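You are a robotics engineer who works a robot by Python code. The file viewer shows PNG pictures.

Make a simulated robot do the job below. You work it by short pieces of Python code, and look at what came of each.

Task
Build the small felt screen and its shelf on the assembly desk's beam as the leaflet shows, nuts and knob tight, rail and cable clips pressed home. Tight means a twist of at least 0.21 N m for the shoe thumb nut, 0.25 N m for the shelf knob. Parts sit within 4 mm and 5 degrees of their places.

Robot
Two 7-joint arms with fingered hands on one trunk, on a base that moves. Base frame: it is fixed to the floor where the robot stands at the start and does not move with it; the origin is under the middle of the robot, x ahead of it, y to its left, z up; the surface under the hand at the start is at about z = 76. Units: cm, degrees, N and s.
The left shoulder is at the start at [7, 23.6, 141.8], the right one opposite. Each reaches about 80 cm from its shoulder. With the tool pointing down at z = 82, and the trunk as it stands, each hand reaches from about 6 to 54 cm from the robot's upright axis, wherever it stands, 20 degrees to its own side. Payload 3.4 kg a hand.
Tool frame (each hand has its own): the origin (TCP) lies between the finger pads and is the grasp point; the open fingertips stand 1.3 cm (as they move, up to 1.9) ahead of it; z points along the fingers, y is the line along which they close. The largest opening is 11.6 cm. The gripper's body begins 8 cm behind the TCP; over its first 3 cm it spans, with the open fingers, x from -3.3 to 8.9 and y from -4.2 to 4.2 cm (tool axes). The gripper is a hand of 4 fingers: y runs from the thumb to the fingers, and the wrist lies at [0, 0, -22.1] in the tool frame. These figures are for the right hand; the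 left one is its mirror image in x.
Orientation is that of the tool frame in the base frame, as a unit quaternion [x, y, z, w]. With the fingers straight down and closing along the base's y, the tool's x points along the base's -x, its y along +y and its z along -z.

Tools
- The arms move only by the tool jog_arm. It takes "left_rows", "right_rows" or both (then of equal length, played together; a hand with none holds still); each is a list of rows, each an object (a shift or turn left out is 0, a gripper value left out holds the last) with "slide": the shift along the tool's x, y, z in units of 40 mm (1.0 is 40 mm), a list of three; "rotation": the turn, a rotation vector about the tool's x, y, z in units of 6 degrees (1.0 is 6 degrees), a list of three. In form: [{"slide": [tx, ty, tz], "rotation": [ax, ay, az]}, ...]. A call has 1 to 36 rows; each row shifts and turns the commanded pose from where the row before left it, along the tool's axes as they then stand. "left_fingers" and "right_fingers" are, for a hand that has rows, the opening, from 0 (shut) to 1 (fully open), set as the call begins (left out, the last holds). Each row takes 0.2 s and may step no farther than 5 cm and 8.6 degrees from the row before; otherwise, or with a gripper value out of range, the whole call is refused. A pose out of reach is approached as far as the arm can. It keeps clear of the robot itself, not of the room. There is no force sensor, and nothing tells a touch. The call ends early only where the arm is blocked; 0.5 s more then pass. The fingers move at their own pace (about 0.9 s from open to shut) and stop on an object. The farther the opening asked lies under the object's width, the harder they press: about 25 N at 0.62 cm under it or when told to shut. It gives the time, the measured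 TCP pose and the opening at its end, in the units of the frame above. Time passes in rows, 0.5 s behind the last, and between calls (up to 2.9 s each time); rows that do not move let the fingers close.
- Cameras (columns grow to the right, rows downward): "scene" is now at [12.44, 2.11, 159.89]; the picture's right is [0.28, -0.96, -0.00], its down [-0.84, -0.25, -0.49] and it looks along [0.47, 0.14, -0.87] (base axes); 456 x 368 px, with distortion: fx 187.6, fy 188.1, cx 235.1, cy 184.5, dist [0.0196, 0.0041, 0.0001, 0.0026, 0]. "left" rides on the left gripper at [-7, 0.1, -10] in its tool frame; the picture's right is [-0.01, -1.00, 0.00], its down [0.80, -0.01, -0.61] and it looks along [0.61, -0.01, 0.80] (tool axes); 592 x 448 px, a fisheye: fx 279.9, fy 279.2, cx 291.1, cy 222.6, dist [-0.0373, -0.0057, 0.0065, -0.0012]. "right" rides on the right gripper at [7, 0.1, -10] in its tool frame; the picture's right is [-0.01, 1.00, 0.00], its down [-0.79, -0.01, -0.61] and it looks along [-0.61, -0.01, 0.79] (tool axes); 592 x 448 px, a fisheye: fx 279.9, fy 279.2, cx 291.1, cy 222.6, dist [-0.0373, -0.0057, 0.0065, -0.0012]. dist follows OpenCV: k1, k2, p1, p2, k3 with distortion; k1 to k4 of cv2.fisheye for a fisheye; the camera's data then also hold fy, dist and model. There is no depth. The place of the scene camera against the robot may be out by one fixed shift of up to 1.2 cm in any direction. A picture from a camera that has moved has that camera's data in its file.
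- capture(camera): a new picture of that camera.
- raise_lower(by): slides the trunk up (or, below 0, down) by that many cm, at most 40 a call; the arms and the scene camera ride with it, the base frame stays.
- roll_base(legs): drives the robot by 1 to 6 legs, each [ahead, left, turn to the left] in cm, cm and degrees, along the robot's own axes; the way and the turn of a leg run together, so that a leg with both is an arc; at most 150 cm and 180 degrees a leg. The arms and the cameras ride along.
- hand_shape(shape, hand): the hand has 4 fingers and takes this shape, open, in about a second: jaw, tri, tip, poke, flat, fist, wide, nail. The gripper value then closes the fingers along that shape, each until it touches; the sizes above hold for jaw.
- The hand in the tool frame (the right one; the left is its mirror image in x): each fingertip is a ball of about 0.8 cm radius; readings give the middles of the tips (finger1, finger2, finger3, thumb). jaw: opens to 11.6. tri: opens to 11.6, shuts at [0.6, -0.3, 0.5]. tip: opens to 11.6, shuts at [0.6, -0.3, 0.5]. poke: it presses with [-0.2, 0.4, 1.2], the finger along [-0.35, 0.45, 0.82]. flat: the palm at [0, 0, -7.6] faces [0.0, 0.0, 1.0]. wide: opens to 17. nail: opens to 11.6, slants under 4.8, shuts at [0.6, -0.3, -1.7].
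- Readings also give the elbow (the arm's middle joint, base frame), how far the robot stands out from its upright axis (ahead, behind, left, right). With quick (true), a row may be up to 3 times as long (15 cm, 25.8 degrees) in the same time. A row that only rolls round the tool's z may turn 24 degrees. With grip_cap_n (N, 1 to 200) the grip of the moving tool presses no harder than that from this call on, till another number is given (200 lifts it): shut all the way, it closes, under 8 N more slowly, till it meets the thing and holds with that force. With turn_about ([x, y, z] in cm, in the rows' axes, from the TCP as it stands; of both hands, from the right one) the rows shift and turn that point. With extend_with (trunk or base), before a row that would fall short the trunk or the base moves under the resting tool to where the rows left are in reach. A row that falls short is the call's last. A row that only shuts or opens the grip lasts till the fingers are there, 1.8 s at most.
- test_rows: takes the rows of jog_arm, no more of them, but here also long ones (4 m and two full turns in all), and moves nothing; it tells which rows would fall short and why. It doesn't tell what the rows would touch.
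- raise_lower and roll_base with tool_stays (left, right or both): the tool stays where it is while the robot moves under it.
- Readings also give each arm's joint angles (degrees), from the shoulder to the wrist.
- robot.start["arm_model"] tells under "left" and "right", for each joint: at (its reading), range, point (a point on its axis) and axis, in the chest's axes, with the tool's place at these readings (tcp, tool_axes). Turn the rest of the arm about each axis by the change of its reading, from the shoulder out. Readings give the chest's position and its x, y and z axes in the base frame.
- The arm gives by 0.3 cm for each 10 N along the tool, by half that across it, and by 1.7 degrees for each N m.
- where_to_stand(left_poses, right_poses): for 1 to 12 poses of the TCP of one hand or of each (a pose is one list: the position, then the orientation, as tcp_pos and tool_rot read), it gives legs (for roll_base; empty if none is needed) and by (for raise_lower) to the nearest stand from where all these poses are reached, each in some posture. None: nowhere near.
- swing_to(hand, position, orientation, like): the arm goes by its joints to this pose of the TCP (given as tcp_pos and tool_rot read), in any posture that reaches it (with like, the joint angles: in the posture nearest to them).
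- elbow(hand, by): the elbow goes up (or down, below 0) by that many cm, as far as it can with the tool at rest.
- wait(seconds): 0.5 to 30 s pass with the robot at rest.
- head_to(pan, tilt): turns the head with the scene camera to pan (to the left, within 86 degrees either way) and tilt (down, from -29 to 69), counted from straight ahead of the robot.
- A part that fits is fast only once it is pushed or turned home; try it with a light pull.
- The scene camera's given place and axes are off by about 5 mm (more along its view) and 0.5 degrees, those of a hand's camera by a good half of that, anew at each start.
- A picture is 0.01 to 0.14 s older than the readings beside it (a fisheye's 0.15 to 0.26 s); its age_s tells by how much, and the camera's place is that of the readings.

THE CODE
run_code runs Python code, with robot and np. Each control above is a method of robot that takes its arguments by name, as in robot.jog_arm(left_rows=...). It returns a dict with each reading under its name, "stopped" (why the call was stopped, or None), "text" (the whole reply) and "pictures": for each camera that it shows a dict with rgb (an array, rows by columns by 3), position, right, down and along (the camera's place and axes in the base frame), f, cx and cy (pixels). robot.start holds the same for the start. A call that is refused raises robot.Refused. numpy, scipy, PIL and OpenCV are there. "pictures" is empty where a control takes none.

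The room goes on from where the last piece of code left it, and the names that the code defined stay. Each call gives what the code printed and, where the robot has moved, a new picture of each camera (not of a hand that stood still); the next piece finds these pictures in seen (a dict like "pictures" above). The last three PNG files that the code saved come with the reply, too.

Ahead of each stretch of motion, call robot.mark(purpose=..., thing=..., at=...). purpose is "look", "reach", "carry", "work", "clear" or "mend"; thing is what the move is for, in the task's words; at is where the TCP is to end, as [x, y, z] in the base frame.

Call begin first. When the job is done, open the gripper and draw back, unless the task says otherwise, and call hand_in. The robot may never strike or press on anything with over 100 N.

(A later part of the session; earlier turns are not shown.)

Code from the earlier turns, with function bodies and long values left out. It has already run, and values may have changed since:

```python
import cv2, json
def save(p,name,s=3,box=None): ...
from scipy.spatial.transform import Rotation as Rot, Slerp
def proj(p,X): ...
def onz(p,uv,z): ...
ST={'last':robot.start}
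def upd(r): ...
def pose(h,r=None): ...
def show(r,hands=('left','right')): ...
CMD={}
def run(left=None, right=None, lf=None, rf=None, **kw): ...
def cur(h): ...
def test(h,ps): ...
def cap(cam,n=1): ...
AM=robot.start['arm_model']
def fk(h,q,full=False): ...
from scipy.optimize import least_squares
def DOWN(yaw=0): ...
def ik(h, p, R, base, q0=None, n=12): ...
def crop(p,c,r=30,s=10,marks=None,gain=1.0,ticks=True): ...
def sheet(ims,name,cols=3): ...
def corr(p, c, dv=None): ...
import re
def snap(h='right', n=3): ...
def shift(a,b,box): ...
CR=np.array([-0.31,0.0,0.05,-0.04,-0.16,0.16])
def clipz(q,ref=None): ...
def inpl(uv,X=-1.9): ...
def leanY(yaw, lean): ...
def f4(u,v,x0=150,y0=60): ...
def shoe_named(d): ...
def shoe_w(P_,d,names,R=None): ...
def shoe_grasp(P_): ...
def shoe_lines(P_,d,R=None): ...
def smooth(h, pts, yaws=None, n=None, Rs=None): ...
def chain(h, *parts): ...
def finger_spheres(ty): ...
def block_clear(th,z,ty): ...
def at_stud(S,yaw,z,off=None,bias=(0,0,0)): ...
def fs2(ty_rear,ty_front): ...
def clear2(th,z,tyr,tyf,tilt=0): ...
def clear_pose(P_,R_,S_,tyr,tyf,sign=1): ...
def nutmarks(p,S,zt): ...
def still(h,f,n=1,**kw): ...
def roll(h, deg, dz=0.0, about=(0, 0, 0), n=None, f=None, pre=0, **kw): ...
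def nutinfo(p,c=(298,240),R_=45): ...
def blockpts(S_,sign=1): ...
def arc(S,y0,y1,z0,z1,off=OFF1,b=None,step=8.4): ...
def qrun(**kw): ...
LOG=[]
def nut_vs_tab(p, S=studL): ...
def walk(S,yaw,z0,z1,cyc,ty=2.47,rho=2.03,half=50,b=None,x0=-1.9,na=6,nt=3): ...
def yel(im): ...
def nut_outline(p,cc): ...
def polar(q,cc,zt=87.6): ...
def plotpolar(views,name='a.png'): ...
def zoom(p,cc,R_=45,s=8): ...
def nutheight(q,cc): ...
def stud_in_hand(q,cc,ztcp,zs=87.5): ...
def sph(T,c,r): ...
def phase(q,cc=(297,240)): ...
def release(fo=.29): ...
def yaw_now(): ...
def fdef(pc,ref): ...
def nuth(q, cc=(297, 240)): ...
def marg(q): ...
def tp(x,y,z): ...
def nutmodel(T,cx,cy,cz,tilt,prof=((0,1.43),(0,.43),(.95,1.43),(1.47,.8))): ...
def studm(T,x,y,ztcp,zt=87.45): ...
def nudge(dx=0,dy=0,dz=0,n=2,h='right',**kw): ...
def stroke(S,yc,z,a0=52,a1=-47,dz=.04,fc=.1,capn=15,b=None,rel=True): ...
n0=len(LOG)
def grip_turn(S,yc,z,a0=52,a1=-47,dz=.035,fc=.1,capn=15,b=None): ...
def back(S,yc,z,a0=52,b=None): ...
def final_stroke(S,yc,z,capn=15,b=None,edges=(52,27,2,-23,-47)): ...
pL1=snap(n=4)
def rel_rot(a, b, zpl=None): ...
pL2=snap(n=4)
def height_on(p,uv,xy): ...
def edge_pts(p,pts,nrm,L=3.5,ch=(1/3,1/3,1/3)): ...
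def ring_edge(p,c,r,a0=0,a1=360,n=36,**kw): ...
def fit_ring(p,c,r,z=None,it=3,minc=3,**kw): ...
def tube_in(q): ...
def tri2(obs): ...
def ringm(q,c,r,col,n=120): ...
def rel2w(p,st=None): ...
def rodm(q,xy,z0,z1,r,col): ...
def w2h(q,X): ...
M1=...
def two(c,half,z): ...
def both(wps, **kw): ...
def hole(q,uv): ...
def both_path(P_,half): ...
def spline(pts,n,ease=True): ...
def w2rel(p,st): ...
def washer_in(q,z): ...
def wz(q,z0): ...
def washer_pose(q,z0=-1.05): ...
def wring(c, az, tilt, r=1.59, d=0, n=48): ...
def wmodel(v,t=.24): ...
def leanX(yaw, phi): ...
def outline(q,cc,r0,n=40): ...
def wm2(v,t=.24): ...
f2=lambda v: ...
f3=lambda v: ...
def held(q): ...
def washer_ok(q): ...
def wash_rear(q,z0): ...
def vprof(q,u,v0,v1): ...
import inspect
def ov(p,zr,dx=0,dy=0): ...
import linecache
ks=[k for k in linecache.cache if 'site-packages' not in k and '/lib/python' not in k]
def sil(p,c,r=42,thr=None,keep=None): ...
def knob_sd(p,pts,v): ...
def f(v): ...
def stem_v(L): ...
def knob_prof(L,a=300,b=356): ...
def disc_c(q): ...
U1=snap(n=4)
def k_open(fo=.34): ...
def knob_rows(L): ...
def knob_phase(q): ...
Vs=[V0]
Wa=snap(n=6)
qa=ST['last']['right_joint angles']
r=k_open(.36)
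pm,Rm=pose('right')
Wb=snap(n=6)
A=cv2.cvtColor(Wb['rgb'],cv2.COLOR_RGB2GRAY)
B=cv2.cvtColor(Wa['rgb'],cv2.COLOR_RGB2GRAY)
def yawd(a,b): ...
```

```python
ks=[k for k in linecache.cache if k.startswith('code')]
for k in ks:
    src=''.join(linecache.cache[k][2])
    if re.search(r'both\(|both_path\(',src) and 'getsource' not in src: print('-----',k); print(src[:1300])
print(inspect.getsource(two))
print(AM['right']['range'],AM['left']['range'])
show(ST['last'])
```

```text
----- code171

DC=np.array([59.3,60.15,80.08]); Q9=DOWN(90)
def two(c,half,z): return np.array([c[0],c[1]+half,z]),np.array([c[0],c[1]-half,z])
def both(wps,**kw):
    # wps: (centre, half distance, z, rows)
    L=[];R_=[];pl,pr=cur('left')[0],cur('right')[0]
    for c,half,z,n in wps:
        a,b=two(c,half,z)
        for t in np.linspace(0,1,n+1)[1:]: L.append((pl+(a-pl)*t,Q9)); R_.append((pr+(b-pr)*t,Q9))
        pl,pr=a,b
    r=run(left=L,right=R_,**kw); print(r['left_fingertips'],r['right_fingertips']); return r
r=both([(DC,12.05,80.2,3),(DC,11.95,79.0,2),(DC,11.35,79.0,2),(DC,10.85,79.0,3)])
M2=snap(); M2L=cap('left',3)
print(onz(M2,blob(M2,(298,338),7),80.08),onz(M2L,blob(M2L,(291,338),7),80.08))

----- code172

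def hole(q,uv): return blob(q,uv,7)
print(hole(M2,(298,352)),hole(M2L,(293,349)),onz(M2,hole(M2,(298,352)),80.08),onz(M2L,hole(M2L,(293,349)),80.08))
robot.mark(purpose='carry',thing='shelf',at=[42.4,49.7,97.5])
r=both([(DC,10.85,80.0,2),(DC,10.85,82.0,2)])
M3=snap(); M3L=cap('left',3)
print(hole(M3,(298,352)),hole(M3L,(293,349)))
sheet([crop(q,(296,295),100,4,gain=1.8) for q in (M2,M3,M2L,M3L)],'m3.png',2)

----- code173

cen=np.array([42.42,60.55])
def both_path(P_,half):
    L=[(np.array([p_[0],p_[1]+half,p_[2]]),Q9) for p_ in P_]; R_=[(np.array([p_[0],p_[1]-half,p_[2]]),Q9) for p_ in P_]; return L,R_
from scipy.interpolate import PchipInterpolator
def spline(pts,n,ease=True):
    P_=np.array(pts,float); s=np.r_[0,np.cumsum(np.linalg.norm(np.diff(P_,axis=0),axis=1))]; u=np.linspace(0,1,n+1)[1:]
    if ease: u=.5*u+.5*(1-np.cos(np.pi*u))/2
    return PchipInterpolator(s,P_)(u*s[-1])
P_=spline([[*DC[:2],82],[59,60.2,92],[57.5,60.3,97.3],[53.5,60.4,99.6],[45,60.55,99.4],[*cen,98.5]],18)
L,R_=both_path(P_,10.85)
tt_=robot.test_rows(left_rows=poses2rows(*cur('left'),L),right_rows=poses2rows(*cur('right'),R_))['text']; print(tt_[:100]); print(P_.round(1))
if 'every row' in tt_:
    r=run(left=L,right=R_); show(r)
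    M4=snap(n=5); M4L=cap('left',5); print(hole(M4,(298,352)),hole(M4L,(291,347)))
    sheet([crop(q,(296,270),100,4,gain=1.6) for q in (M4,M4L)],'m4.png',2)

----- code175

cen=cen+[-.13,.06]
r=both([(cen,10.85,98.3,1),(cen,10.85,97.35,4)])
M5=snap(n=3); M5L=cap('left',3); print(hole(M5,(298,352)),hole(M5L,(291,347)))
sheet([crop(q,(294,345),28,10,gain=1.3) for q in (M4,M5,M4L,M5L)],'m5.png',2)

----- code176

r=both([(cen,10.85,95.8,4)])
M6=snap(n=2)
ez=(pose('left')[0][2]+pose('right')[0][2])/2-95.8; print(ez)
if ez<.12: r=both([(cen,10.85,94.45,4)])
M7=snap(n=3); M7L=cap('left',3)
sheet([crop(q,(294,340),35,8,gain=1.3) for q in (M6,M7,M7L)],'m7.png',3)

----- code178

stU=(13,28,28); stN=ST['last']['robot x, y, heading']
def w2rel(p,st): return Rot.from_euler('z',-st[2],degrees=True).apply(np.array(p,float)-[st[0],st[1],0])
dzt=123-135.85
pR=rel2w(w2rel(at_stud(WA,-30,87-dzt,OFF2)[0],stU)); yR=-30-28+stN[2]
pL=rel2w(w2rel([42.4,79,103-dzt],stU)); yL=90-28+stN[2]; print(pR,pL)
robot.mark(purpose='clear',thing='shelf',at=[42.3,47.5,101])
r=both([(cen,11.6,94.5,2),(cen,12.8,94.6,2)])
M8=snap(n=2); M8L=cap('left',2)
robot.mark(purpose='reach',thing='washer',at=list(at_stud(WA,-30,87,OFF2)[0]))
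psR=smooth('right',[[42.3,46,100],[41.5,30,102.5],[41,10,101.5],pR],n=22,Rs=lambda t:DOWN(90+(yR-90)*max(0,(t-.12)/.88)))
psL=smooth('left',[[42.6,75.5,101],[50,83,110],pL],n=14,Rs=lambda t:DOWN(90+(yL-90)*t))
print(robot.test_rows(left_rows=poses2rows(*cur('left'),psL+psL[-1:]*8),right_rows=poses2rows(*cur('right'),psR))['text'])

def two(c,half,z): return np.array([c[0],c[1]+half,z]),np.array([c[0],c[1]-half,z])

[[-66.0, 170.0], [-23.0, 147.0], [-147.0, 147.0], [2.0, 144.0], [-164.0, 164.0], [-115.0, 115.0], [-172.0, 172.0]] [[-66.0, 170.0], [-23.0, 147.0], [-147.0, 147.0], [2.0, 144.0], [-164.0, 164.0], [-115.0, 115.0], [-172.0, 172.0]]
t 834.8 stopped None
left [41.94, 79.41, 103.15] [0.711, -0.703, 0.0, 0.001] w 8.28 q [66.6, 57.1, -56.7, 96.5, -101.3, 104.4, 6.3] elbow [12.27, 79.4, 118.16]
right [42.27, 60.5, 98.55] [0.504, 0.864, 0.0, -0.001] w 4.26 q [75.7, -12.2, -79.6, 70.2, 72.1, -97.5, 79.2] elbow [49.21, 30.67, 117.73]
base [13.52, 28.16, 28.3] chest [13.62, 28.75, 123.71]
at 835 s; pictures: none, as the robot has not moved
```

```python
allp=[k for k,v in globals().items() if isinstance(v,dict) and 'rgb' in v and 'position' in v]
for nm,X in (('panel near right',[50.8,6.3,80.3]),('panel near left',[52.2,44,80.3]),('panel far left',[71,43.5,80.3]),('rail right',[85,5.5,78]),('rail left',[85,44,78])):
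    o=[]
    for k in allp:
        p=globals()[k]; d=np.array(X)-p['position']; c=d@np.array(p['along'])/np.linalg.norm(d); uv=proj(p,X)
        if c>.4 and 5<uv[0]<585 and 0<uv[1]<365 and p['model']=='fisheye': o.append((round(np.linalg.norm(d),1),k,uv.round(0).astype(int).tolist()))
    print(nm,sorted(o)[:14])
S1=cap('scene',6); save(S1,'s1.png',4,(200,100,456,330))
```

```text
panel near right [(np.float64(12.8), 'R5', [70, 137]), (np.float64(12.9), 'R6', [68, 150]), (np.float64(13.0), 'Rg', [68, 149]), (np.float64(16.7), 'R7', [122, 113]), (np.float64(16.9), 'R4c', [143, 57]), (np.float64(17.1), 'R4', [139, 58]), (np.float64(22.7), 'Q2', [449, 322]), (np.float64(22.7), 'Q3', [449, 322]), (np.float64(23.2), 'E8_', [167, 174]), (np.float64(23.4), 'E7_', [167, 172]), (np.float64(23.5), 'H11', [129, 174]), (np.float64(23.5), 'H12', [129, 173]), (np.float64(23.6), 'H10', [130, 170]), (np.float64(23.6), 'H7', [130, 160])]
panel near left [(np.float64(11.5), 'M2', [487, 117]), (np.float64(13.9), 'M3', [452, 98]), (np.float64(17.6), 'M1', [417, 98]), (np.float64(18.7), 'pF', [413, 76]), (np.float64(18.9), 'pG0', [417, 78]), (np.float64(20.8), 'pC', [437, 107]), (np.float64(21.0), 'pB', [435, 107]), (np.float64(21.6), 'F6', [440, 89]), (np.float64(21.9), 'F5', [438, 87]), (np.float64(22.4), 'F4', [435, 87]), (np.float64(23.0), 'pW2', [428, 207]), (np.float64(23.1), 'pW', [426, 207]), (np.float64(23.7), 'G7', [401, 210]), (np.float64(23.7), 'pA', [401, 210])]
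panel far left [(np.float64(14.4), 'M2', [36, 130]), (np.float64(16.3), 'M3', [73, 109]), (np.float64(19.5), 'M1', [115, 105]), (np.float64(34.9), 'F6', [570, 129]), (np.float64(35.1), 'F5', [568, 127]), (np.float64(35.4), 'F4', [565, 126]), (np.float64(35.8), 'pW', [554, 208]), (np.float64(35.9), 'pW2', [555, 208]), (np.float64(36.9), 'F3', [552, 117]), (np.float64(37.4), 'M7', [46, 104]), (np.float64(37.4), 'M8', [50, 117]), (np.float64(37.7), 'G7', [502, 264]), (np.float64(37.7), 'pA', [502, 264]), (np.float64(37.9), 'G6', [501, 264])]
rail right [(np.float64(29.5), 'R7', [567, 134]), (np.float64(30.8), 'R4', [568, 115]), (np.float64(31.0), 'R4c', [570, 114]), (np.float64(31.8), 'N9', [553, 175]), (np.float64(33.6), 'N18', [507, 347]), (np.float64(33.7), 'N17', [506, 345]), (np.float64(34.4), 'N16', [510, 340]), (np.float64(34.6), 'F2', [508, 53]), (np.float64(34.9), 'N15', [490, 312]), (np.float64(36.1), 'J1', [543, 45]), (np.float64(36.1), 'N1', [556, 168]), (np.float64(40.9), 'Q1', [164, 339]), (np.float64(41.0), 'Q4', [164, 345]), (np.float64(44.4), 'R3', [295, 309])]
rail left [(np.float64(31.2), 'M1', [29, 136]), (np.float64(45.3), 'M3L', [460, 354]), (np.float64(47.4), 'M1L', [452, 333]), (np.float64(48.3), 'L1', [444, 209]), (np.float64(48.3), 'cam', [443, 210]), (np.float64(50.1), 'M7', [9, 125]), (np.float64(50.1), 'M8', [13, 135]), (np.float64(50.7), 'M6', [15, 122]), (np.float64(51.0), 'G7', [532, 270]), (np.float64(51.0), 'pA', [532, 270]), (np.float64(51.1), 'G6', [531, 270]), (np.float64(51.5), 'G5', [549, 213]), (np.float64(51.6), 'M5', [21, 118]), (np.float64(52.2), 'M4', [27, 116])]
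at 835 s; pictures: s1.png
```

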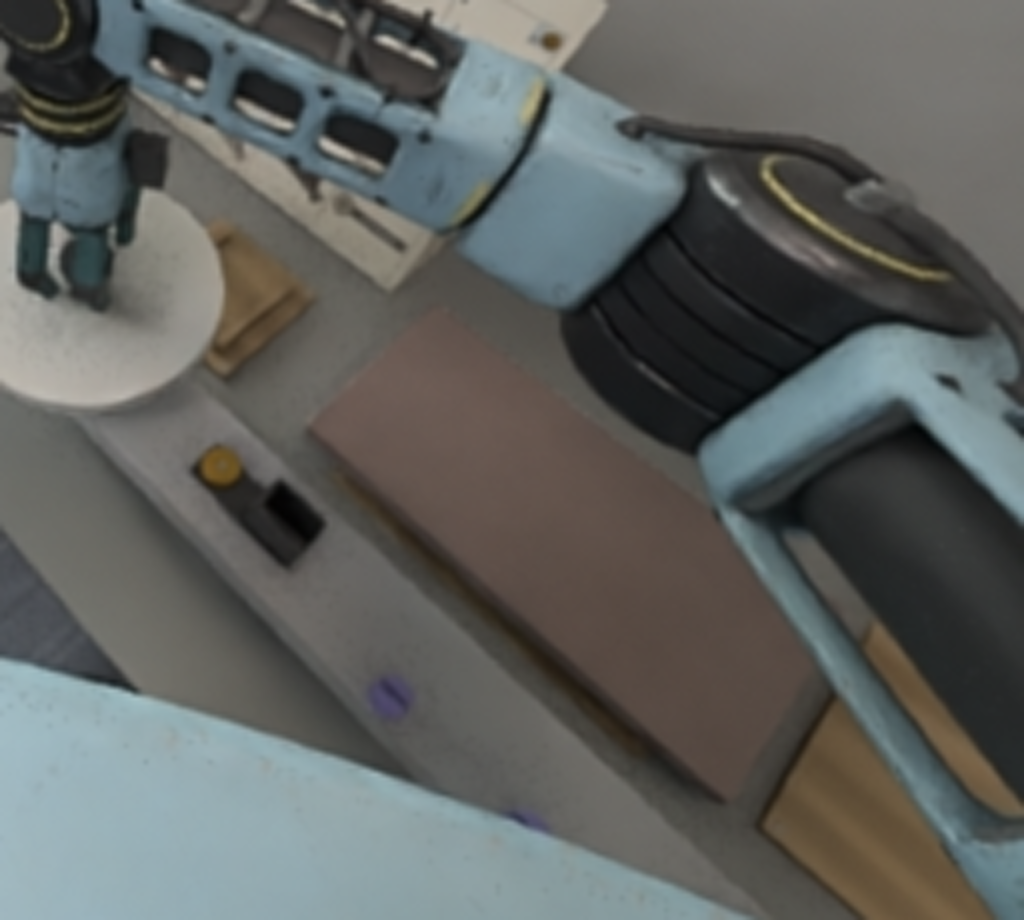

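```python
ims=[]
for k,X in (('R5',[50.8,6.3,80]),('R7',[50.8,6.3,80]),('Q2',[50.8,6.3,80]),('E8_',[50.8,6.3,80]),('M2',[52.2,44,80]),('M1',[52.2,44,80]),('pF',[52.2,44,80]),('M2',[71,43.5,80]),('M1',[71,43.5,80]),('Q1',[69.7,5.7,80]),('R7',[69.7,5.7,80]),('N9',[69.7,5.7,80])):
    p=globals()[k]; im=crop(p,proj(p,X),44,5,gain=1.6); cv2.putText(im,k,(200,430),0,.8,(0,255,255),2); ims.append(im)
sheet(ims,'pc1.png',4)
ims=[]
for k,X in (('R7',[85,7,77.5]),('R4c',[85,7,77.5]),('N9',[85,7,77.5]),('N15',[85,7,77.5]),('F2',[85,7,77.5]),('N1',[85,7,77.5]),('R3c',[85,7,77.5]),('M1',[85,42,77.5]),('L1',[85,42,77.5]),('M1L',[85,42,77.5]),('G7',[85,42,77.5]),('R2c',[85,7,77.5])):
    p=globals()[k]; im=crop(p,proj(p,X),36,6,gain=1.4); cv2.putText(im,k,(200,420),0,.8,(0,255,255),2); ims.append(im)
sheet(ims,'rc1.png',4)
```

```text
at 835 s; pictures: pc1.png, rc1.png
```

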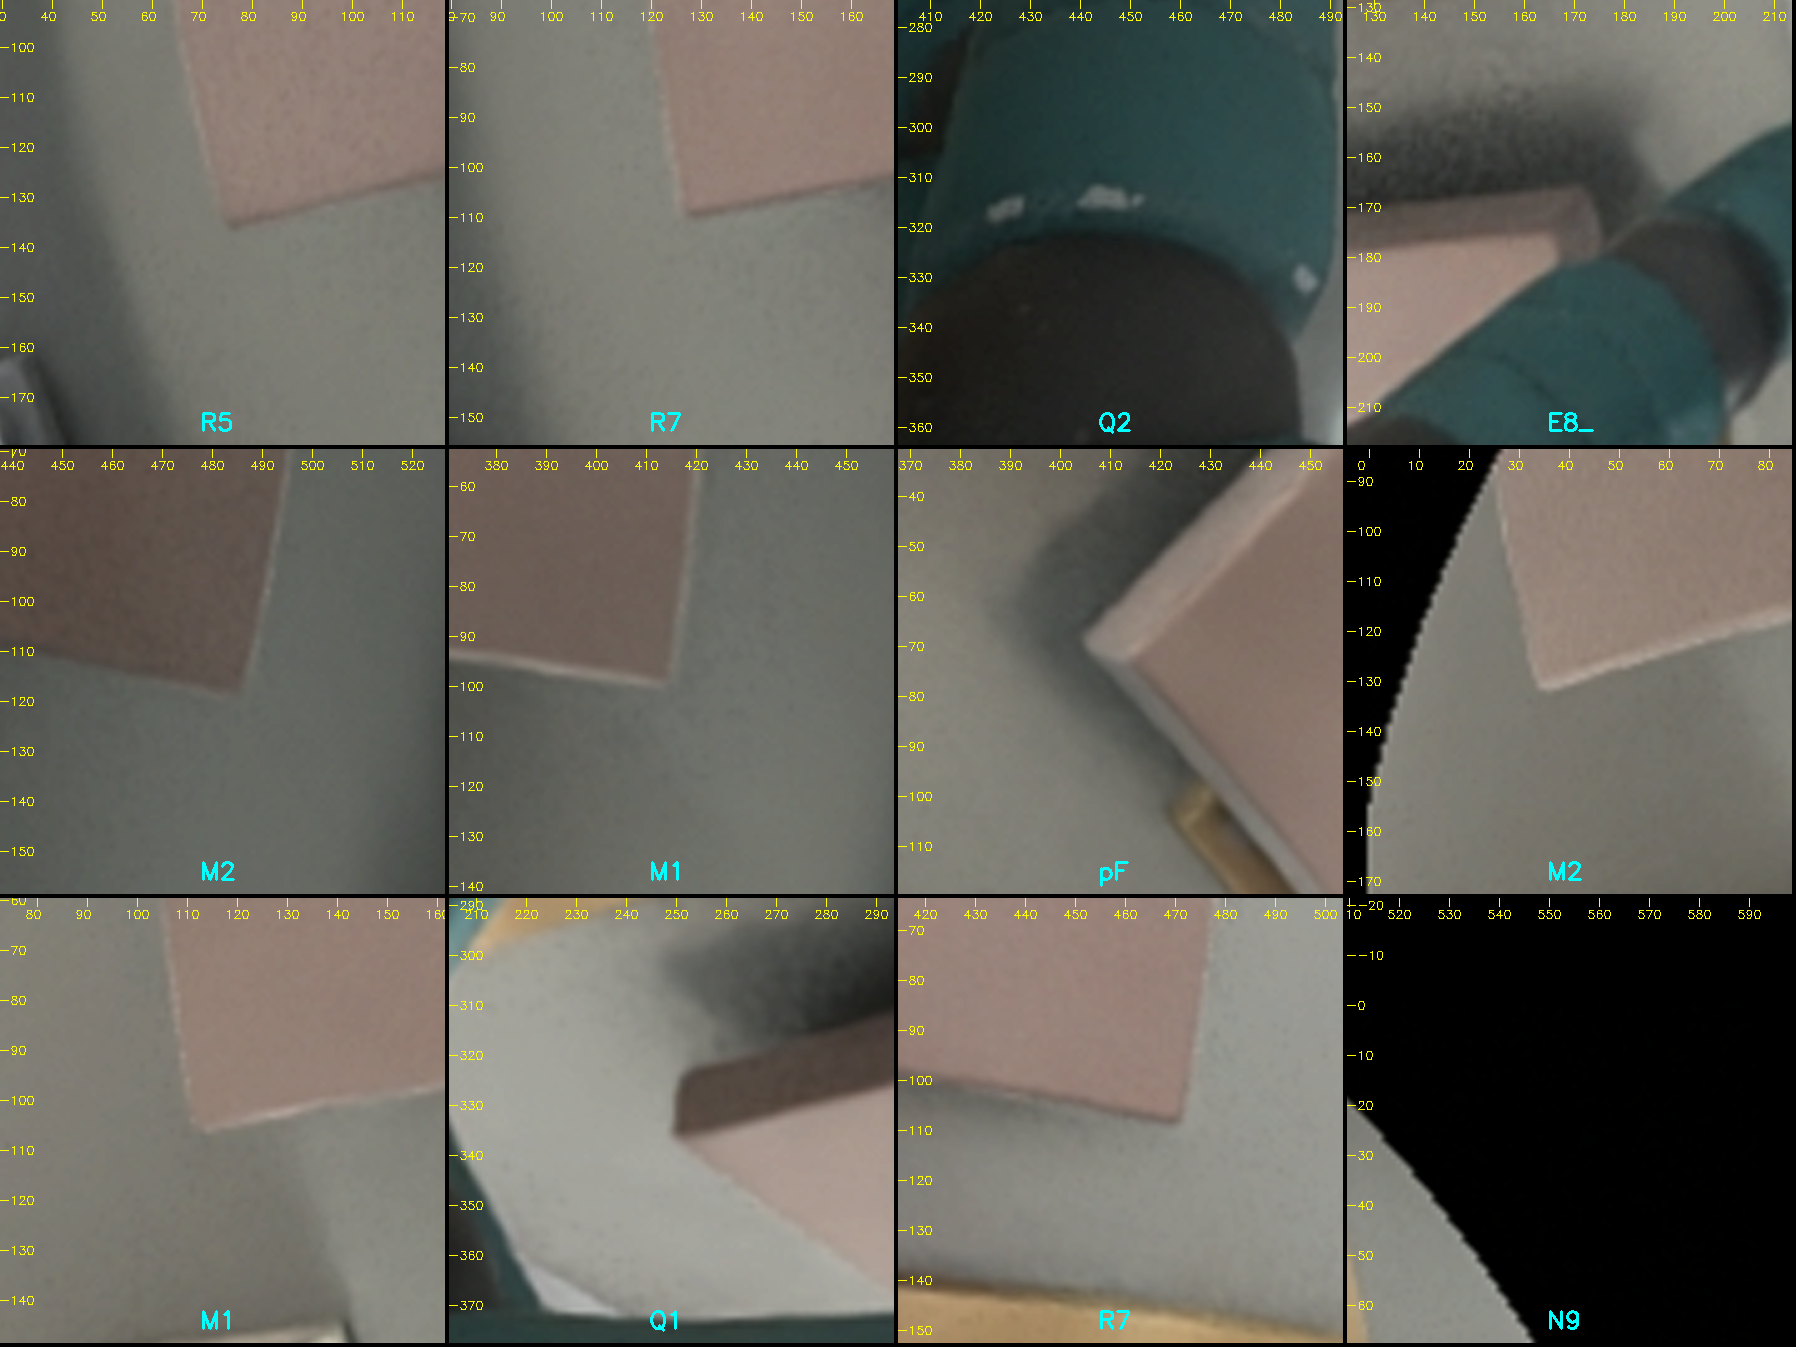

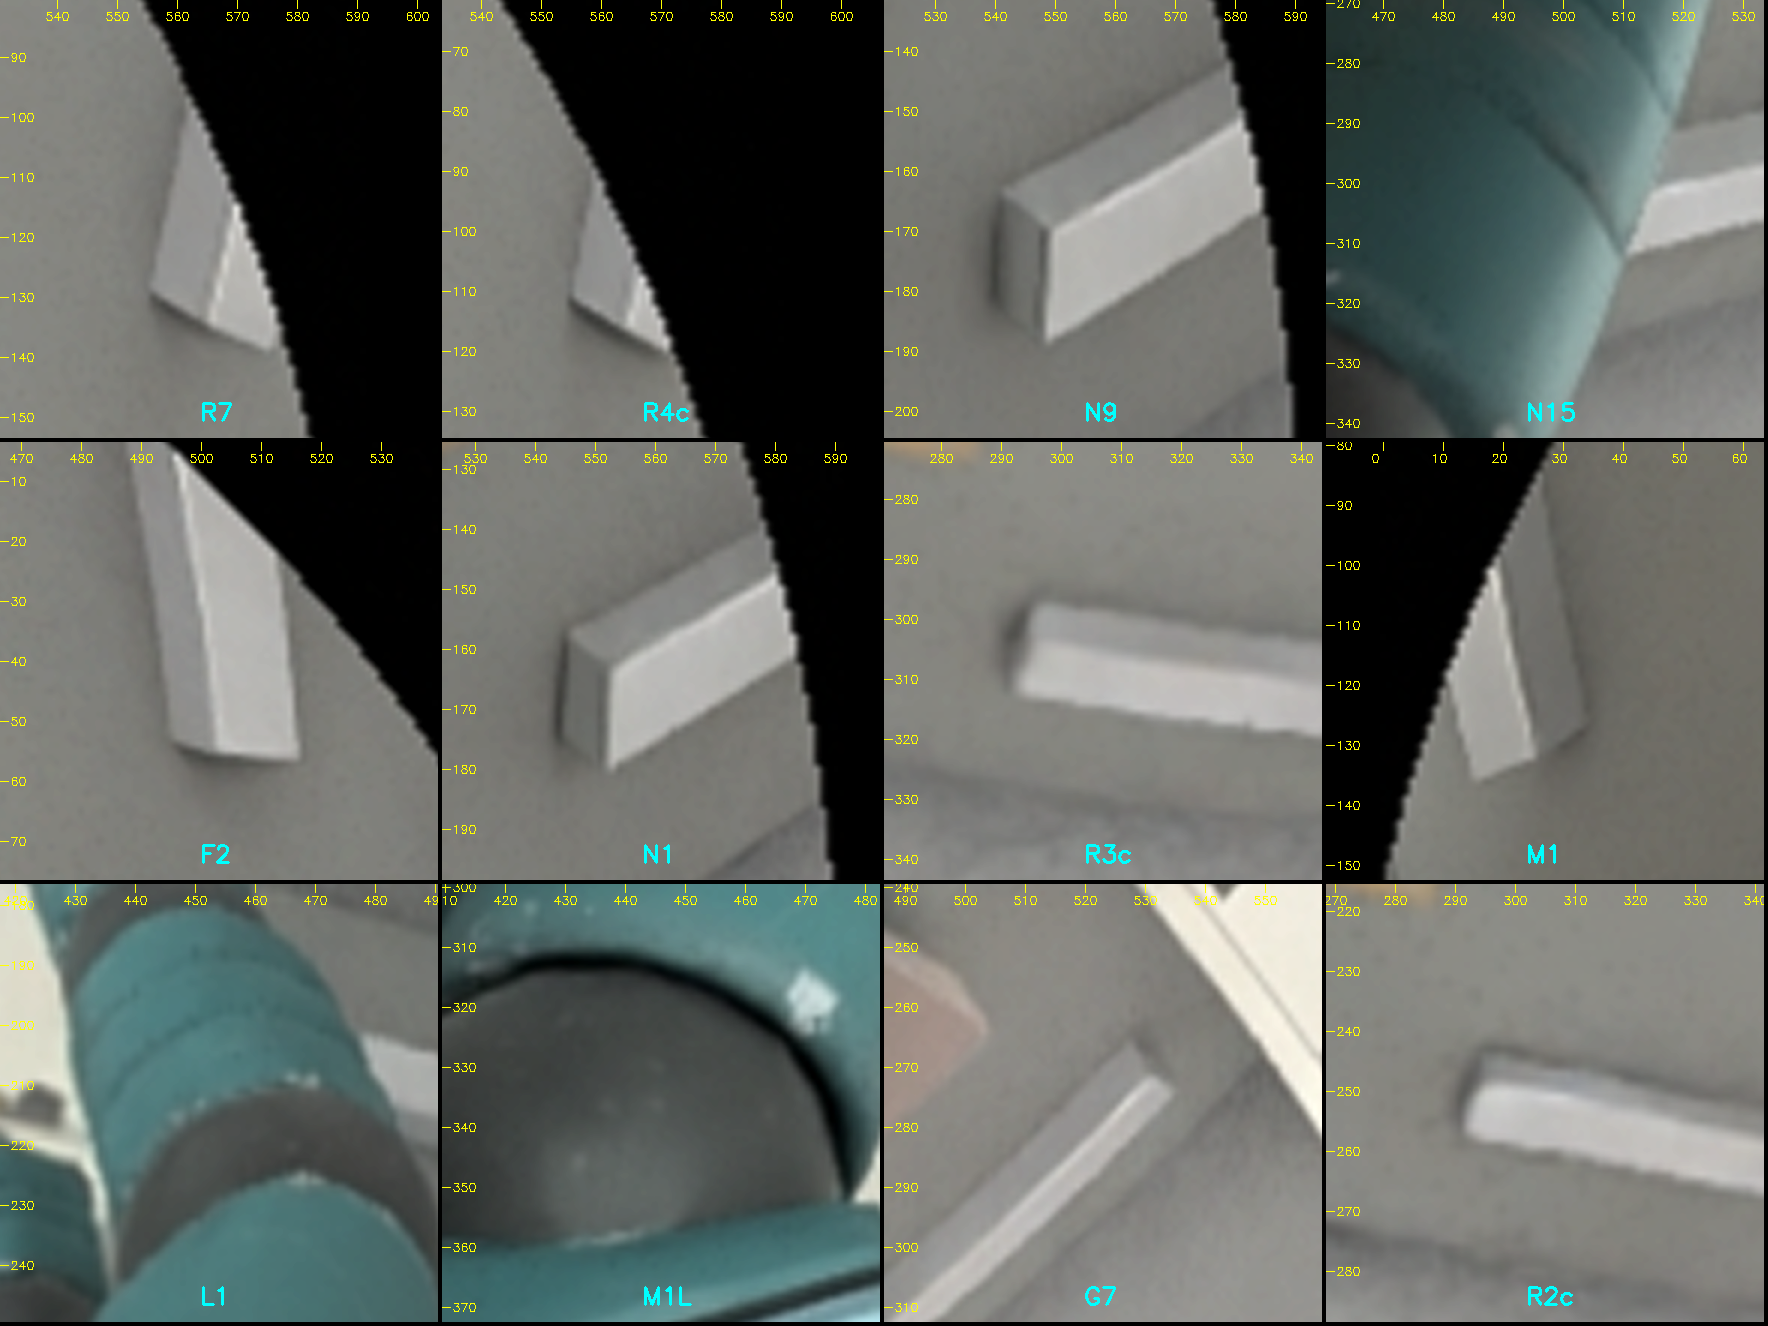

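```python
def cc(k):
    p=globals()[k]; return p if 'tcp' in p else corr(p,CR)
print([(k,'tcp' in globals()[k]) for k in ['R5','R7','E8_','M2','M1','pF','Q1','N9','N1','F2','G7']])
def box_pt(v,s):  # v: cx,cy,top,yaw,width(x),length(y),thick ; s: signs (sx,sy,bottom)
    return Rot.from_euler('z',v[3],degrees=True).apply([s[0]*v[4]/2,s[1]*v[5]/2,0])+[v[0],v[1],v[2]-s[2]*v[6]]
obs=[('R5',(75.5,136.5),(-1,-1,0)),('R7',(127,110),(-1,-1,0)),('E8_',(167,175.5),(-1,-1,0)),('E8_',(171.5,165.5),(-1,-1,1)),
('M2',(486,119),(-1,1,0)),('M1',(415,99.7),(-1,1,0)),('pF',(414,73),(-1,1,0)),('pF',(405,69),(-1,1,1)),('M2',(35,132),(1,1,0)),('M1',(112,106.7),(1,1,0)),
('Q1',(250,336.5),(1,-1,0)),('Q1',(251,323.5),(1,-1,1)),('R7',(471,108.7),(1,-1,0))]
def fitbox(obs,v0):
    f=lambda v:np.concatenate([proj(cc(k),box_pt(v,s))-uv for k,uv,s in obs]); o=least_squares(f,v0,loss='soft_l1'); print(o.x.round(2),o.fun.reshape(-1,2).round(1).tolist()); return o.x
PAN=fitbox(obs,[61,25,80.3,-2,19,38,1.7])
obs=[('N9',(549.3,169.5),(-1,-1,0)),('N9',(548.3,189),(1,-1,0)),('N9',(541,163),(-1,-1,1)),('N9',(540,182),(1,-1,1)),('N1',(552.7,161.8),(-1,-1,0)),('N1',(552.3,179),(1,-1,0)),('N1',(545.3,155.3),(-1,-1,1)),
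('F2',(502.5,55.7),(-1,-1,0)),('F2',(516.3,56.7),(1,-1,0)),('F2',(495,53.3),(-1,-1,1)),('R7',(565.3,135),(-1,-1,0)),('R7',(555.5,129),(-1,-1,1)),('R7',(576,139.3),(1,-1,0)),
('M1',(25.7,132),(-1,1,0)),('M1',(15.7,136),(1,1,0)),('M1',(34,127),(-1,1,1)),('G7',(531,270.7),(-1,1,0)),('G7',(534.7,274.3),(1,1,0)),('G7',(528,265),(-1,1,1))]
RAIL=fitbox(obs,[85,25,78,0,2,38.5,1.9])
```

```text
[('R5', False), ('R7', False), ('E8_', True), ('M2', True), ('M1', True), ('pF', True), ('Q1', True), ('N9', True), ('N1', True), ('F2', True), ('G7', True)]
[61.04 24.93 80.43 -1.94 18.71 37.76  1.71] [[-0.1, -2.0], [1.1, 0.6], [-2.6, 0.8], [0.3, 1.4], [-0.5, 1.1], [0.3, 0.7], [0.0, 0.6], [-0.9, 1.2], [-1.4, -0.6], [1.2, -1.0], [-1.8, 0.4], [-1.4, -0.2], [-2.1, 1.1]]
[86.22 24.3  77.73 -2.08  2.43 38.47  1.41] [[0.2, 0.2], [-0.3, -0.3], [0.3, 0.0], [0.5, -0.3], [0.6, 1.5], [-0.2, 1.4], [0.7, 2.2], [-0.1, 0.1], [-0.0, 0.4], [-0.1, 0.6], [-2.1, -0.6], [-1.7, -0.6], [-2.0, -0.3], [0.3, 0.5], [-0.3, 0.6], [0.5, 0.0], [-0.2, 0.9], [0.1, 0.2], [-0.9, 0.8]]
at 835 s; pictures: none, as the robot has not moved
```

```python
L=cap('left',4); save(L,'l_all.png',2); save(U1,'u1_all.png',2)
r=ST['last']; print({k:v for k,v in r.items() if k not in('pictures','text') and not k.startswith('left_') and not k.startswith('right_')})
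print(robot.start['chest position'])
for h in ('left','right'):
    print(h,np.round(AM[h]['point'],1).tolist(),AM[h]['tcp'])
```

```text
{'stopped': None, 'time_s': 834.8, "right joints allow a turn about the tool's z of": [100.0, -250.0], 'trunk travel left (down, up)': [-74.2, 19.8], 'robot x, y, heading': [13.52, 28.16, 28.3], 'stands out': [56.9, 26.3, 52.9, 29.6], 'chest position': [13.62, 28.75, 123.71], 'chest axes': [[0.8776, 0.4793, -0.0029], [-0.4793, 0.8776, -0.0018], [0.0017, 0.003, 1.0]], 'head pan, tilt': [16.5, 60.5]}
[0.34, 0.05, 141.82]
left [[6.7, 16.9, 0.0], [6.7, 23.6, 0.0], [11.8, 29.6, -2.3], [25.9, 41.7, -7.8], [34.0, 35.7, -8.5], [46.7, 19.4, -8.2], [46.7, 19.4, -13.7]] [46.8, 19.45, -30.35]
right [[6.7, -16.9, 0.0], [6.7, -23.6, 0.0], [7.6, -27.6, -7.1], [12.6, -36.1, -23.7], [21.8, -32.4, -21.8], [37.8, -22.8, -13.0], [37.8, -22.8, -18.5]] [37.87, -22.78, -35.16]
at 835 s; pictures: l_all.png, u1_all.png
```

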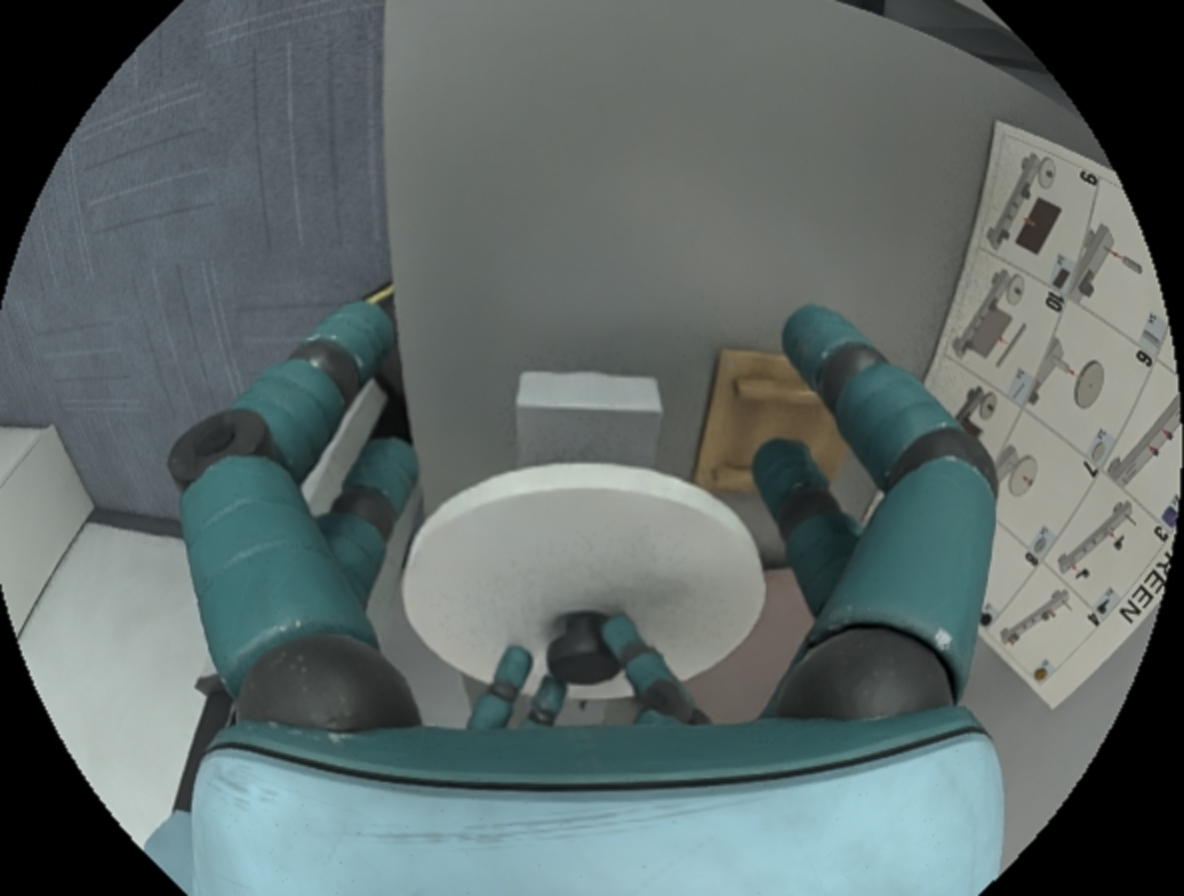

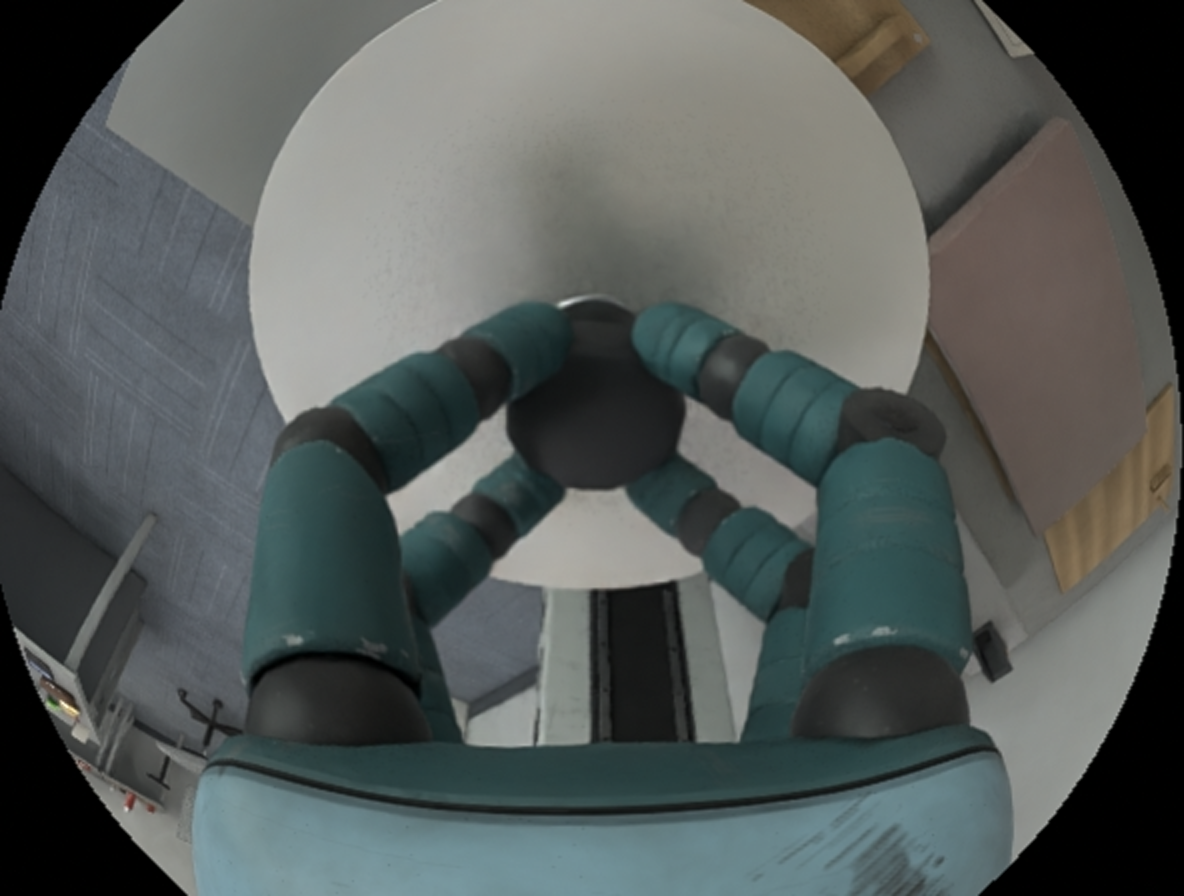

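```python
def pano(p,az0,az1,el0,el1,s=8):
    az=np.radians(np.arange(az1,az0,-1/s)); el=np.radians(np.arange(el1,el0,-1/s)); A,E=np.meshgrid(az,el)
    D=np.stack([np.cos(E)*np.cos(A),np.cos(E)*np.sin(A),np.sin(E)],-1).reshape(-1,3)
    uv=proj(p,p['position']+D*100).reshape(A.shape+(2,)).astype(np.float32); im=cv2.remap(p['rgb'],uv[...,0],uv[...,1],cv2.INTER_CUBIC)
    for a in range(int(az0),int(az1),5): x=int((az1-a)*s); cv2.line(im,(x,0),(x,10),(255,255,0)); cv2.putText(im,str(a),(x-12,22),0,.4,(255,255,0))
    for e in range(int(el0),int(el1),5): y=int((el1-e)*s); cv2.line(im,(0,y),(10,y),(255,255,0)); cv2.putText(im,str(e),(12,y+4),0,.4,(255,255,0))
    return im
print(U1['position'],Wb['position'],Vs[0]['position'],Vs[1]['position'])
sheet([pano(q,190,260,-70,15) for q in (U1,Wb,Vs[0])],'col.png',3)
```

```text
[ 47.64  65.02 108.89] [ 38.73  66.54 108.55] [ 49.34  60.84 108.56] [ 45.66  54.45 108.56]
at 835 s; pictures: col.png
```

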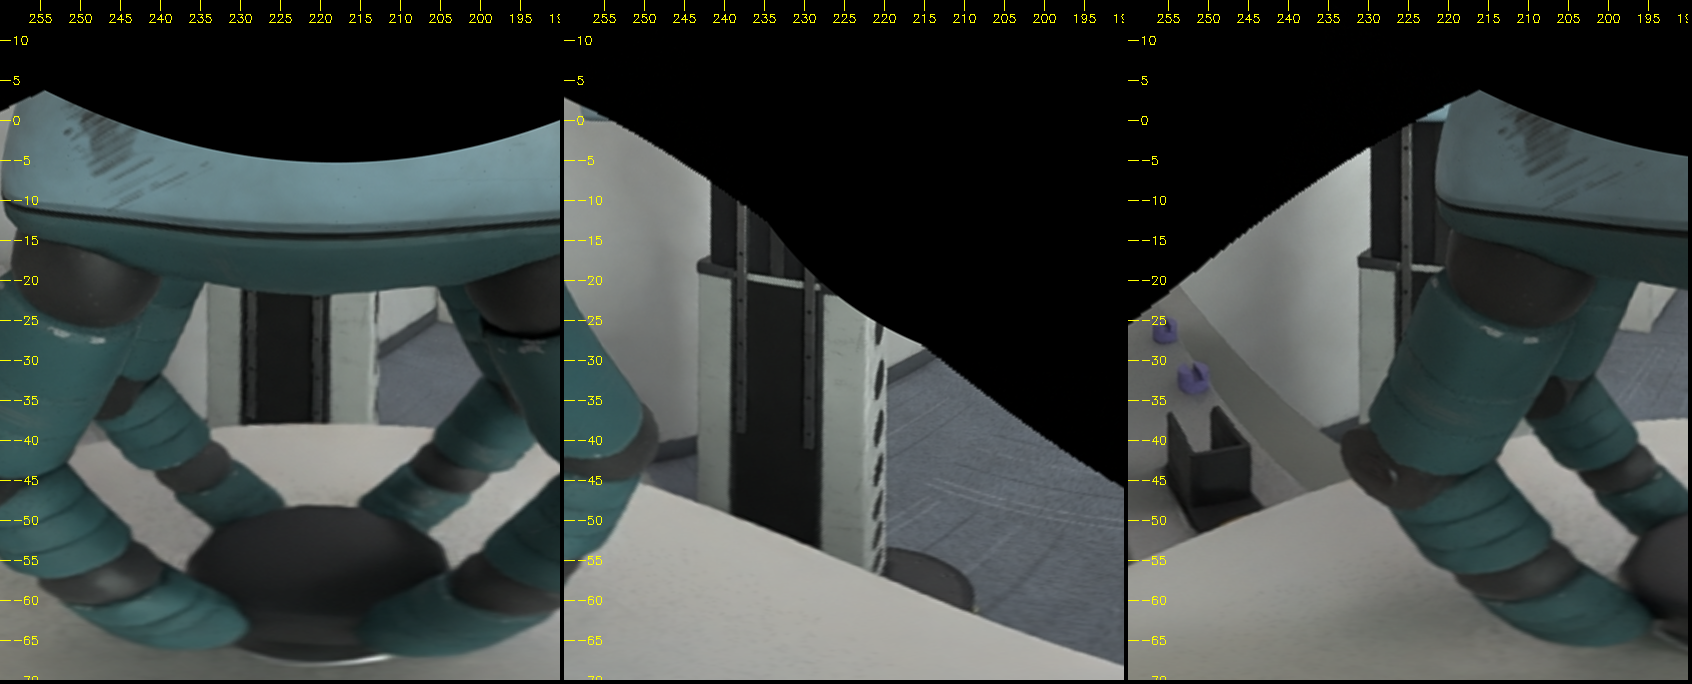

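```python
print('leaflet corner',onz(M1,(142.5,145),76.1),onz(S1,(297.5,172),76.1))
PY=-2.0; RY=Rot.from_euler('z',PY,degrees=True)
def pan_hands(c,tilt,half,bias,out=True,yaw=PY,deep=-.1):
    # c: panel centre; tilt 0 flat .. 90 upright (far edge up)
    Rp=Rot.from_euler('z',yaw,degrees=True)*Rot.from_euler('y',-tilt,degrees=True); Q=Rp*DOWN(90 if out else -90)
    return {'left':(np.array(c)+Rp.apply([bias,half,.5+deep]),Q),'right':(np.array(c)+Rp.apply([bias,-half,.5+deep]),Q)}
PC=np.array([61.04,24.93,79.55]); PF=np.array([40.9,22.15,95.0])
for out in (True,False):
  for bx,cz0,cz1 in ((4,120,134),(8,122,138),(0,116,130)):
    print('out',out,'base',bx,cz0,cz1)
    for h in ('left','right'):
        q=None
        for c,t,cz in ((PC,0,cz0),([58,24.5,97],30,cz1),([48,23,102],60,cz1),(PF+[0,0,7],90,cz1),(PF,90,cz1)):
            p,Q=pan_hands(c,t,21.45,3.5,out)[h]
            s=1 if h=='right' else -1
            q0=q if q is not None else np.array([50,40,-30,60,s*40,-s*70,0.])
            e,q,el=ik(h,p,Q,(bx,24,PY,cz),q0=q0,n=6); print('  ',h,t,round(e,1),q.round(0),el.round(0))
```

```text
leaflet corner [72.05 48.11 76.1 ] [71.87 48.4  76.1 ]
out True base 4 120 134
   left 0 0.0 [ 72.  20. -90.  37. -95.  72.  17.] [ 37.  53. 112.]
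   left 30 0.0 [  88.   50. -116.   99. -127.   48.   69.] [ 32.  66. 132.]
   left 60 0.0 [-28. -11.  -1. 138.  -1. -50. 170.] [  1.  42. 109.]
   left 90 0.0 [-55.   1.  -6. 130.  16.  16. 160.] [ -9.  48. 116.]
   left 90 0.0 [-49.   2.  -6. 114.  14.  26. 165.] [ -7.  49. 114.]
   right 0 0.0 [  71.   13.  -89.   34.   82.  -73. -157.] [ 36.  -4. 111.]
   right 30 0.0 [  70.   46.  -93.   98.   46.  -60. -114.] [ 29. -18. 127.]
   right 60 0.0 [ 55.  69. -97. 137. -13. -70. -83.] [ 19. -25. 126.]
   right 90 0.0 [ 21.  67. -97. 130. -75. -85. -63.] [ 13. -24. 122.]
   right 90 0.0 [ 14.  58. -92. 114. -79. -84. -56.] [ 13. -22. 118.]
out True base 8 122 138
   left 0 0.0 [  68.   31.  -90.   57. -100.   70.   28.] [ 39.  58. 113.]
   left 30 0.0 [  79.   53. -113.  104. -139.   49.   76.] [ 34.  67. 134.]
   left 60 0.0 [  8.  68. -61. 137. -28. -64. -88.] [ 19.  72. 126.]
   left 90 0.0 [-17.  58. -65. 123. -91. -76. -62.] [ 13.  69. 122.]
   left 90 0.0 [-16.  49. -65. 105. -97. -74. -53.] [ 12.  66. 118.]
   right 0 0.0 [  69.   24.  -93.   56.   80.  -70. -146.] [ 38.  -9. 113.]
   right 30 0.0 [  67.   48.  -98.  103.   38.  -58. -106.] [ 32. -19. 130.]
   right 60 0.0 [  46.   68. -101.  137.  -26.  -72.  -77.] [ 22. -25. 129.]
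   right 90 0.0 [ -3.  63. -80. 123. -87. -83. -60.] [ 13. -23. 123.]
   right 90 0.0 [ -6.  53. -76. 105. -91. -81. -51.] [ 12. -20. 119.]
out True base 0 116 130
   left 0 1.1 [  73.    6.  -54.   11. -127.   78.    4.] [ 34.  47. 110.]
   left 30 0.0 [  55.   46.  -64.   91. -134.   68.   44.] [ 26.  65. 119.]
   left 60 0.0 [-15. -12.   0. 136.  -3. -61. 170.] [  3.  42. 103.]
   left 90 0.0 [-49.  -2.  -5. 136.  33.   3. 142.] [-11.  47. 110.]
   left 90 0.0 [-44.   5.  -7. 121.  31.  16. 148.] [ -9.  50. 108.]
   right 0 1.2 [  74.    0.  -67.   11. -115.   77.   10.] [ 33.   2. 110.]
   right 30 0.0 [  72.   42.  -86.   91. -129.   63.   57.] [ 26. -17. 123.]
   right 60 0.0 [-15. -14.  -2. 136.  -7. -60. 170.] [  2.   7. 104.]
   right 90 0.0 [-49.  -1.  -4. 136.  28.   3. 148.] [-13.   2. 110.]
   right 90 0.0 [-44.   5.  -5. 121.  28.  16. 152.] [-11.  -1. 108.]
out False base 4 120 134
   left 0 0.0 [ 67.  20. -77.  37.  73. -76.  17.] [ 37.  53. 110.]
   left 30 0.0 [ 59.  52. -79.  99.  45. -60.  55.] [ 29.  67. 125.]
   left 60 0.0 [ 36.  71. -78. 138. -14. -66.  92.] [ 20.  72. 125.]
   left 90 0.0 [  5.  65. -80. 130. -78. -80. 113.] [ 14.  71. 120.]
   left 90 0.0 [  1.  56. -78. 114. -84. -78. 121.] [ 13.  68. 116.]
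   right 0 0.0 [ 64.  11. -65.  34.  60. -79.  20.] [ 35.  -4. 109.]
   right 30 0.0 [ 55.  45. -73.  98.  39. -67.  57.] [ 27. -18. 122.]
   right 60 0.0 [ 39.  69. -82. 137. -14. -68.  92.] [ 17. -25. 125.]
   right 90 0.0 [ -6.  66. -68. 130. -81. -76. 115.] [  9. -24. 120.]
   right 90 0.0 [ -8.  56. -67. 114. -88. -73. 123.] [  8. -21. 117.]
out False base 8 122 138
   left 0 0.0 [ 62.  30. -77.  57.  70. -75.  27.] [ 38.  58. 111.]
   left 30 0.0 [ 57.  55. -86. 104.  38. -56.  64.] [ 31.  68. 129.]
   left 60 0.0 [ 34.  71. -89. 137. -27. -68. 100.] [ 23.  72. 128.]
   left 90 0.0 [  9.  61. -93. 123. -84. -88. 118.] [ 19.  70. 122.]
   left 90 0.0 [  5.  52. -90. 105. -86. -87. 127.] [ 18.  67. 119.]
   right 0 0.0 [ 56.  22. -65.  56.  58. -81.  30.] [ 36.  -8. 108.]
   right 30 0.0 [ 48.  48. -75. 103.  32. -64.  63.] [ 29. -19. 125.]
   right 60 0.0 [ 28.  69. -83. 137. -27. -69.  97.] [ 19. -24. 127.]
   right 90 0.0 [-12.  62. -70. 123. -89. -79. 120.] [ 11. -23. 123.]
   right 90 0.0 [-13.  52. -69. 105. -95. -77. 129.] [ 10. -20. 119.]
out False base 0 116 130
   left 0 1.1 [ 75.   7. -83.  11.  82. -76.   5.] [ 34.  47. 110.]
   left 30 0.0 [ 63.  48. -74.  91.  50. -64.  47.] [ 27.  65. 121.]
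   left 60 0.0 [ 50.  70. -80. 136.  -1. -65.  87.] [ 18.  72. 123.]
   left 90 0.0 [  8.  67. -72. 136. -69. -75. 108.] [ 11.  71. 117.]
   left 90 0.0 [  3.  59. -71. 121. -77. -72. 116.] [ 10.  69. 114.]
   right 0 1.2 [  76.    1.  -91.   11.  -92.   75. -169.] [ 33.   2. 110.]
   right 30 0.0 [ 37.  25. -36.  91.  25. -82.  32.] [ 23. -11. 111.]
   right 60 0.0 [  9.  54. -37. 136.  -3. -67.  63.] [ 10. -21. 113.]
   right 90 0.0 [-15.  64. -48. 136. -73. -66. 107.] [  3. -23. 116.]
   right 90 0.0 [-14.  56. -52. 121. -83. -63. 116.] [  3. -21. 113.]
at 835 s; pictures: none, as the robot has not moved
```

```python
stP=(8,24.4,PY); stN=ST['last']['robot x, y, heading']; dy=stN[2]-PY
H0=pan_hands(PC,0,22.6,3.5,False)
pR=rel2w(w2rel([*H0['right'][0][:2],91],stP)); pL=rel2w(w2rel([63.5,48,102.5],stP)); QQ=DOWN(-90+PY+dy); print(pR,pL)
e,qL,el=ik('left',pL,QQ,(*stN,123.7),q0=np.array([70,40,-75,70,80,-100,27]),n=1); print(e,qL.round(0),el)
q0=np.array(ST['last']['left_joint angles'])
for t in np.linspace(0,1,9):
    p,R=fk('left',q0+(qL-q0)*t); print(rel2w(p+[0,0,123.7]).round(0),end=' ')
P0,R0=cur('right'); y0=yaw_now(); print(y0)
P_=spline([P0,P0+[0,0,3.2],[47,56,103.3],[60,45,100],pR],16)
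psR=[(p_,DOWN(y0+(-90+PY+dy-y0)*(i+1)/16)) for i,p_ in enumerate(P_)]
print(P_.round(1)); test('right',psR)
```

```text
[72.84 37.14 91.  ] [ 49.53  76.54 102.5 ]
0.00011072307708735469 [  73.   42.  -63.   80.   75. -103.   34.] [ 19.49  76.66 118.67]
[ 42.  79. 103.] [ 51.  69. 107.] [ 58.  64. 117.] [ 64.  67. 126.] [ 67.  75. 130.] [ 68.  84. 126.] [ 65.  88. 116.] [ 59.  84. 106.] [ 49.  77. 102.] -61.200000000000045
[[ 42.4  60.6 100.6]
 [ 42.4  60.5 102. ]
 [ 43.7  59.2 102.8]
 [ 46.2  56.7 103.3]
 [ 48.5  54.6 103.2]
 [ 51.   52.4 102.9]
 [ 53.6  50.  102.2]
 [ 56.4  47.8 101.3]
 [ 59.1  45.7 100.3]
 [ 61.7  43.8  99.3]
 [ 64.1  42.2  97.9]
 [ 66.4  40.7  96.4]
 [ 68.4  39.5  94.9]
 [ 70.2  38.5  93.4]
 [ 71.7  37.7  92.1]
 [ 72.8  37.1  91. ]]
16 every row is in reach
at 835 s; pictures: scene
```

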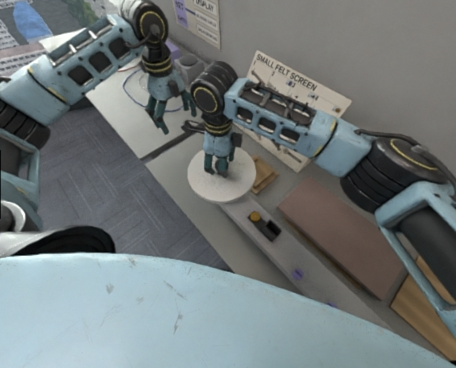

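```python
robot.mark(purpose='reach',thing='felt panel',at=[float(v) for v in H0['right'][0]])
r=run(right=psR,rf=.45,grip_cap_n=25)
X1=snap(n=3)
r=upd(robot.swing_to(hand='left',position=pL.tolist(),orientation=QQ.as_quat().tolist(),like=qL.tolist())); CMD.pop('left',None); show(r)
X1L=cap('left',3); save(X1,'x1.png',1.5); save(X1L,'x1l.png',1.5)
```

```text
right at [73.08 37.43 90.95] err [ 0.24  0.29 -0.05] roterr [0.16 0.04 0.68] w 5.17 q [70.9, 33.6, -77.1, 71.4, 74.4, -86.7, 36.0]
t 843.0 stopped None
left [49.5, 76.63, 102.42] [0.512, 0.859, 0.0, 0.001] w 8.29 q [74.2, 42.1, -63.0, 82.1, 75.8, -103.9, 35.2] elbow [19.19, 77.25, 118.55]
right [73.05, 37.48, 90.98] [0.507, 0.862, 0.0, 0.0] w 5.17 q [71.1, 33.7, -77.0, 71.7, 74.4, -87.0, 36.2] elbow [57.53, 10.63, 115.48]
base [13.52, 28.16, 28.3] chest [13.94, 28.65, 122.78]
at 843 s; pictures: scene, right, left, x1.png, x1l.png
```

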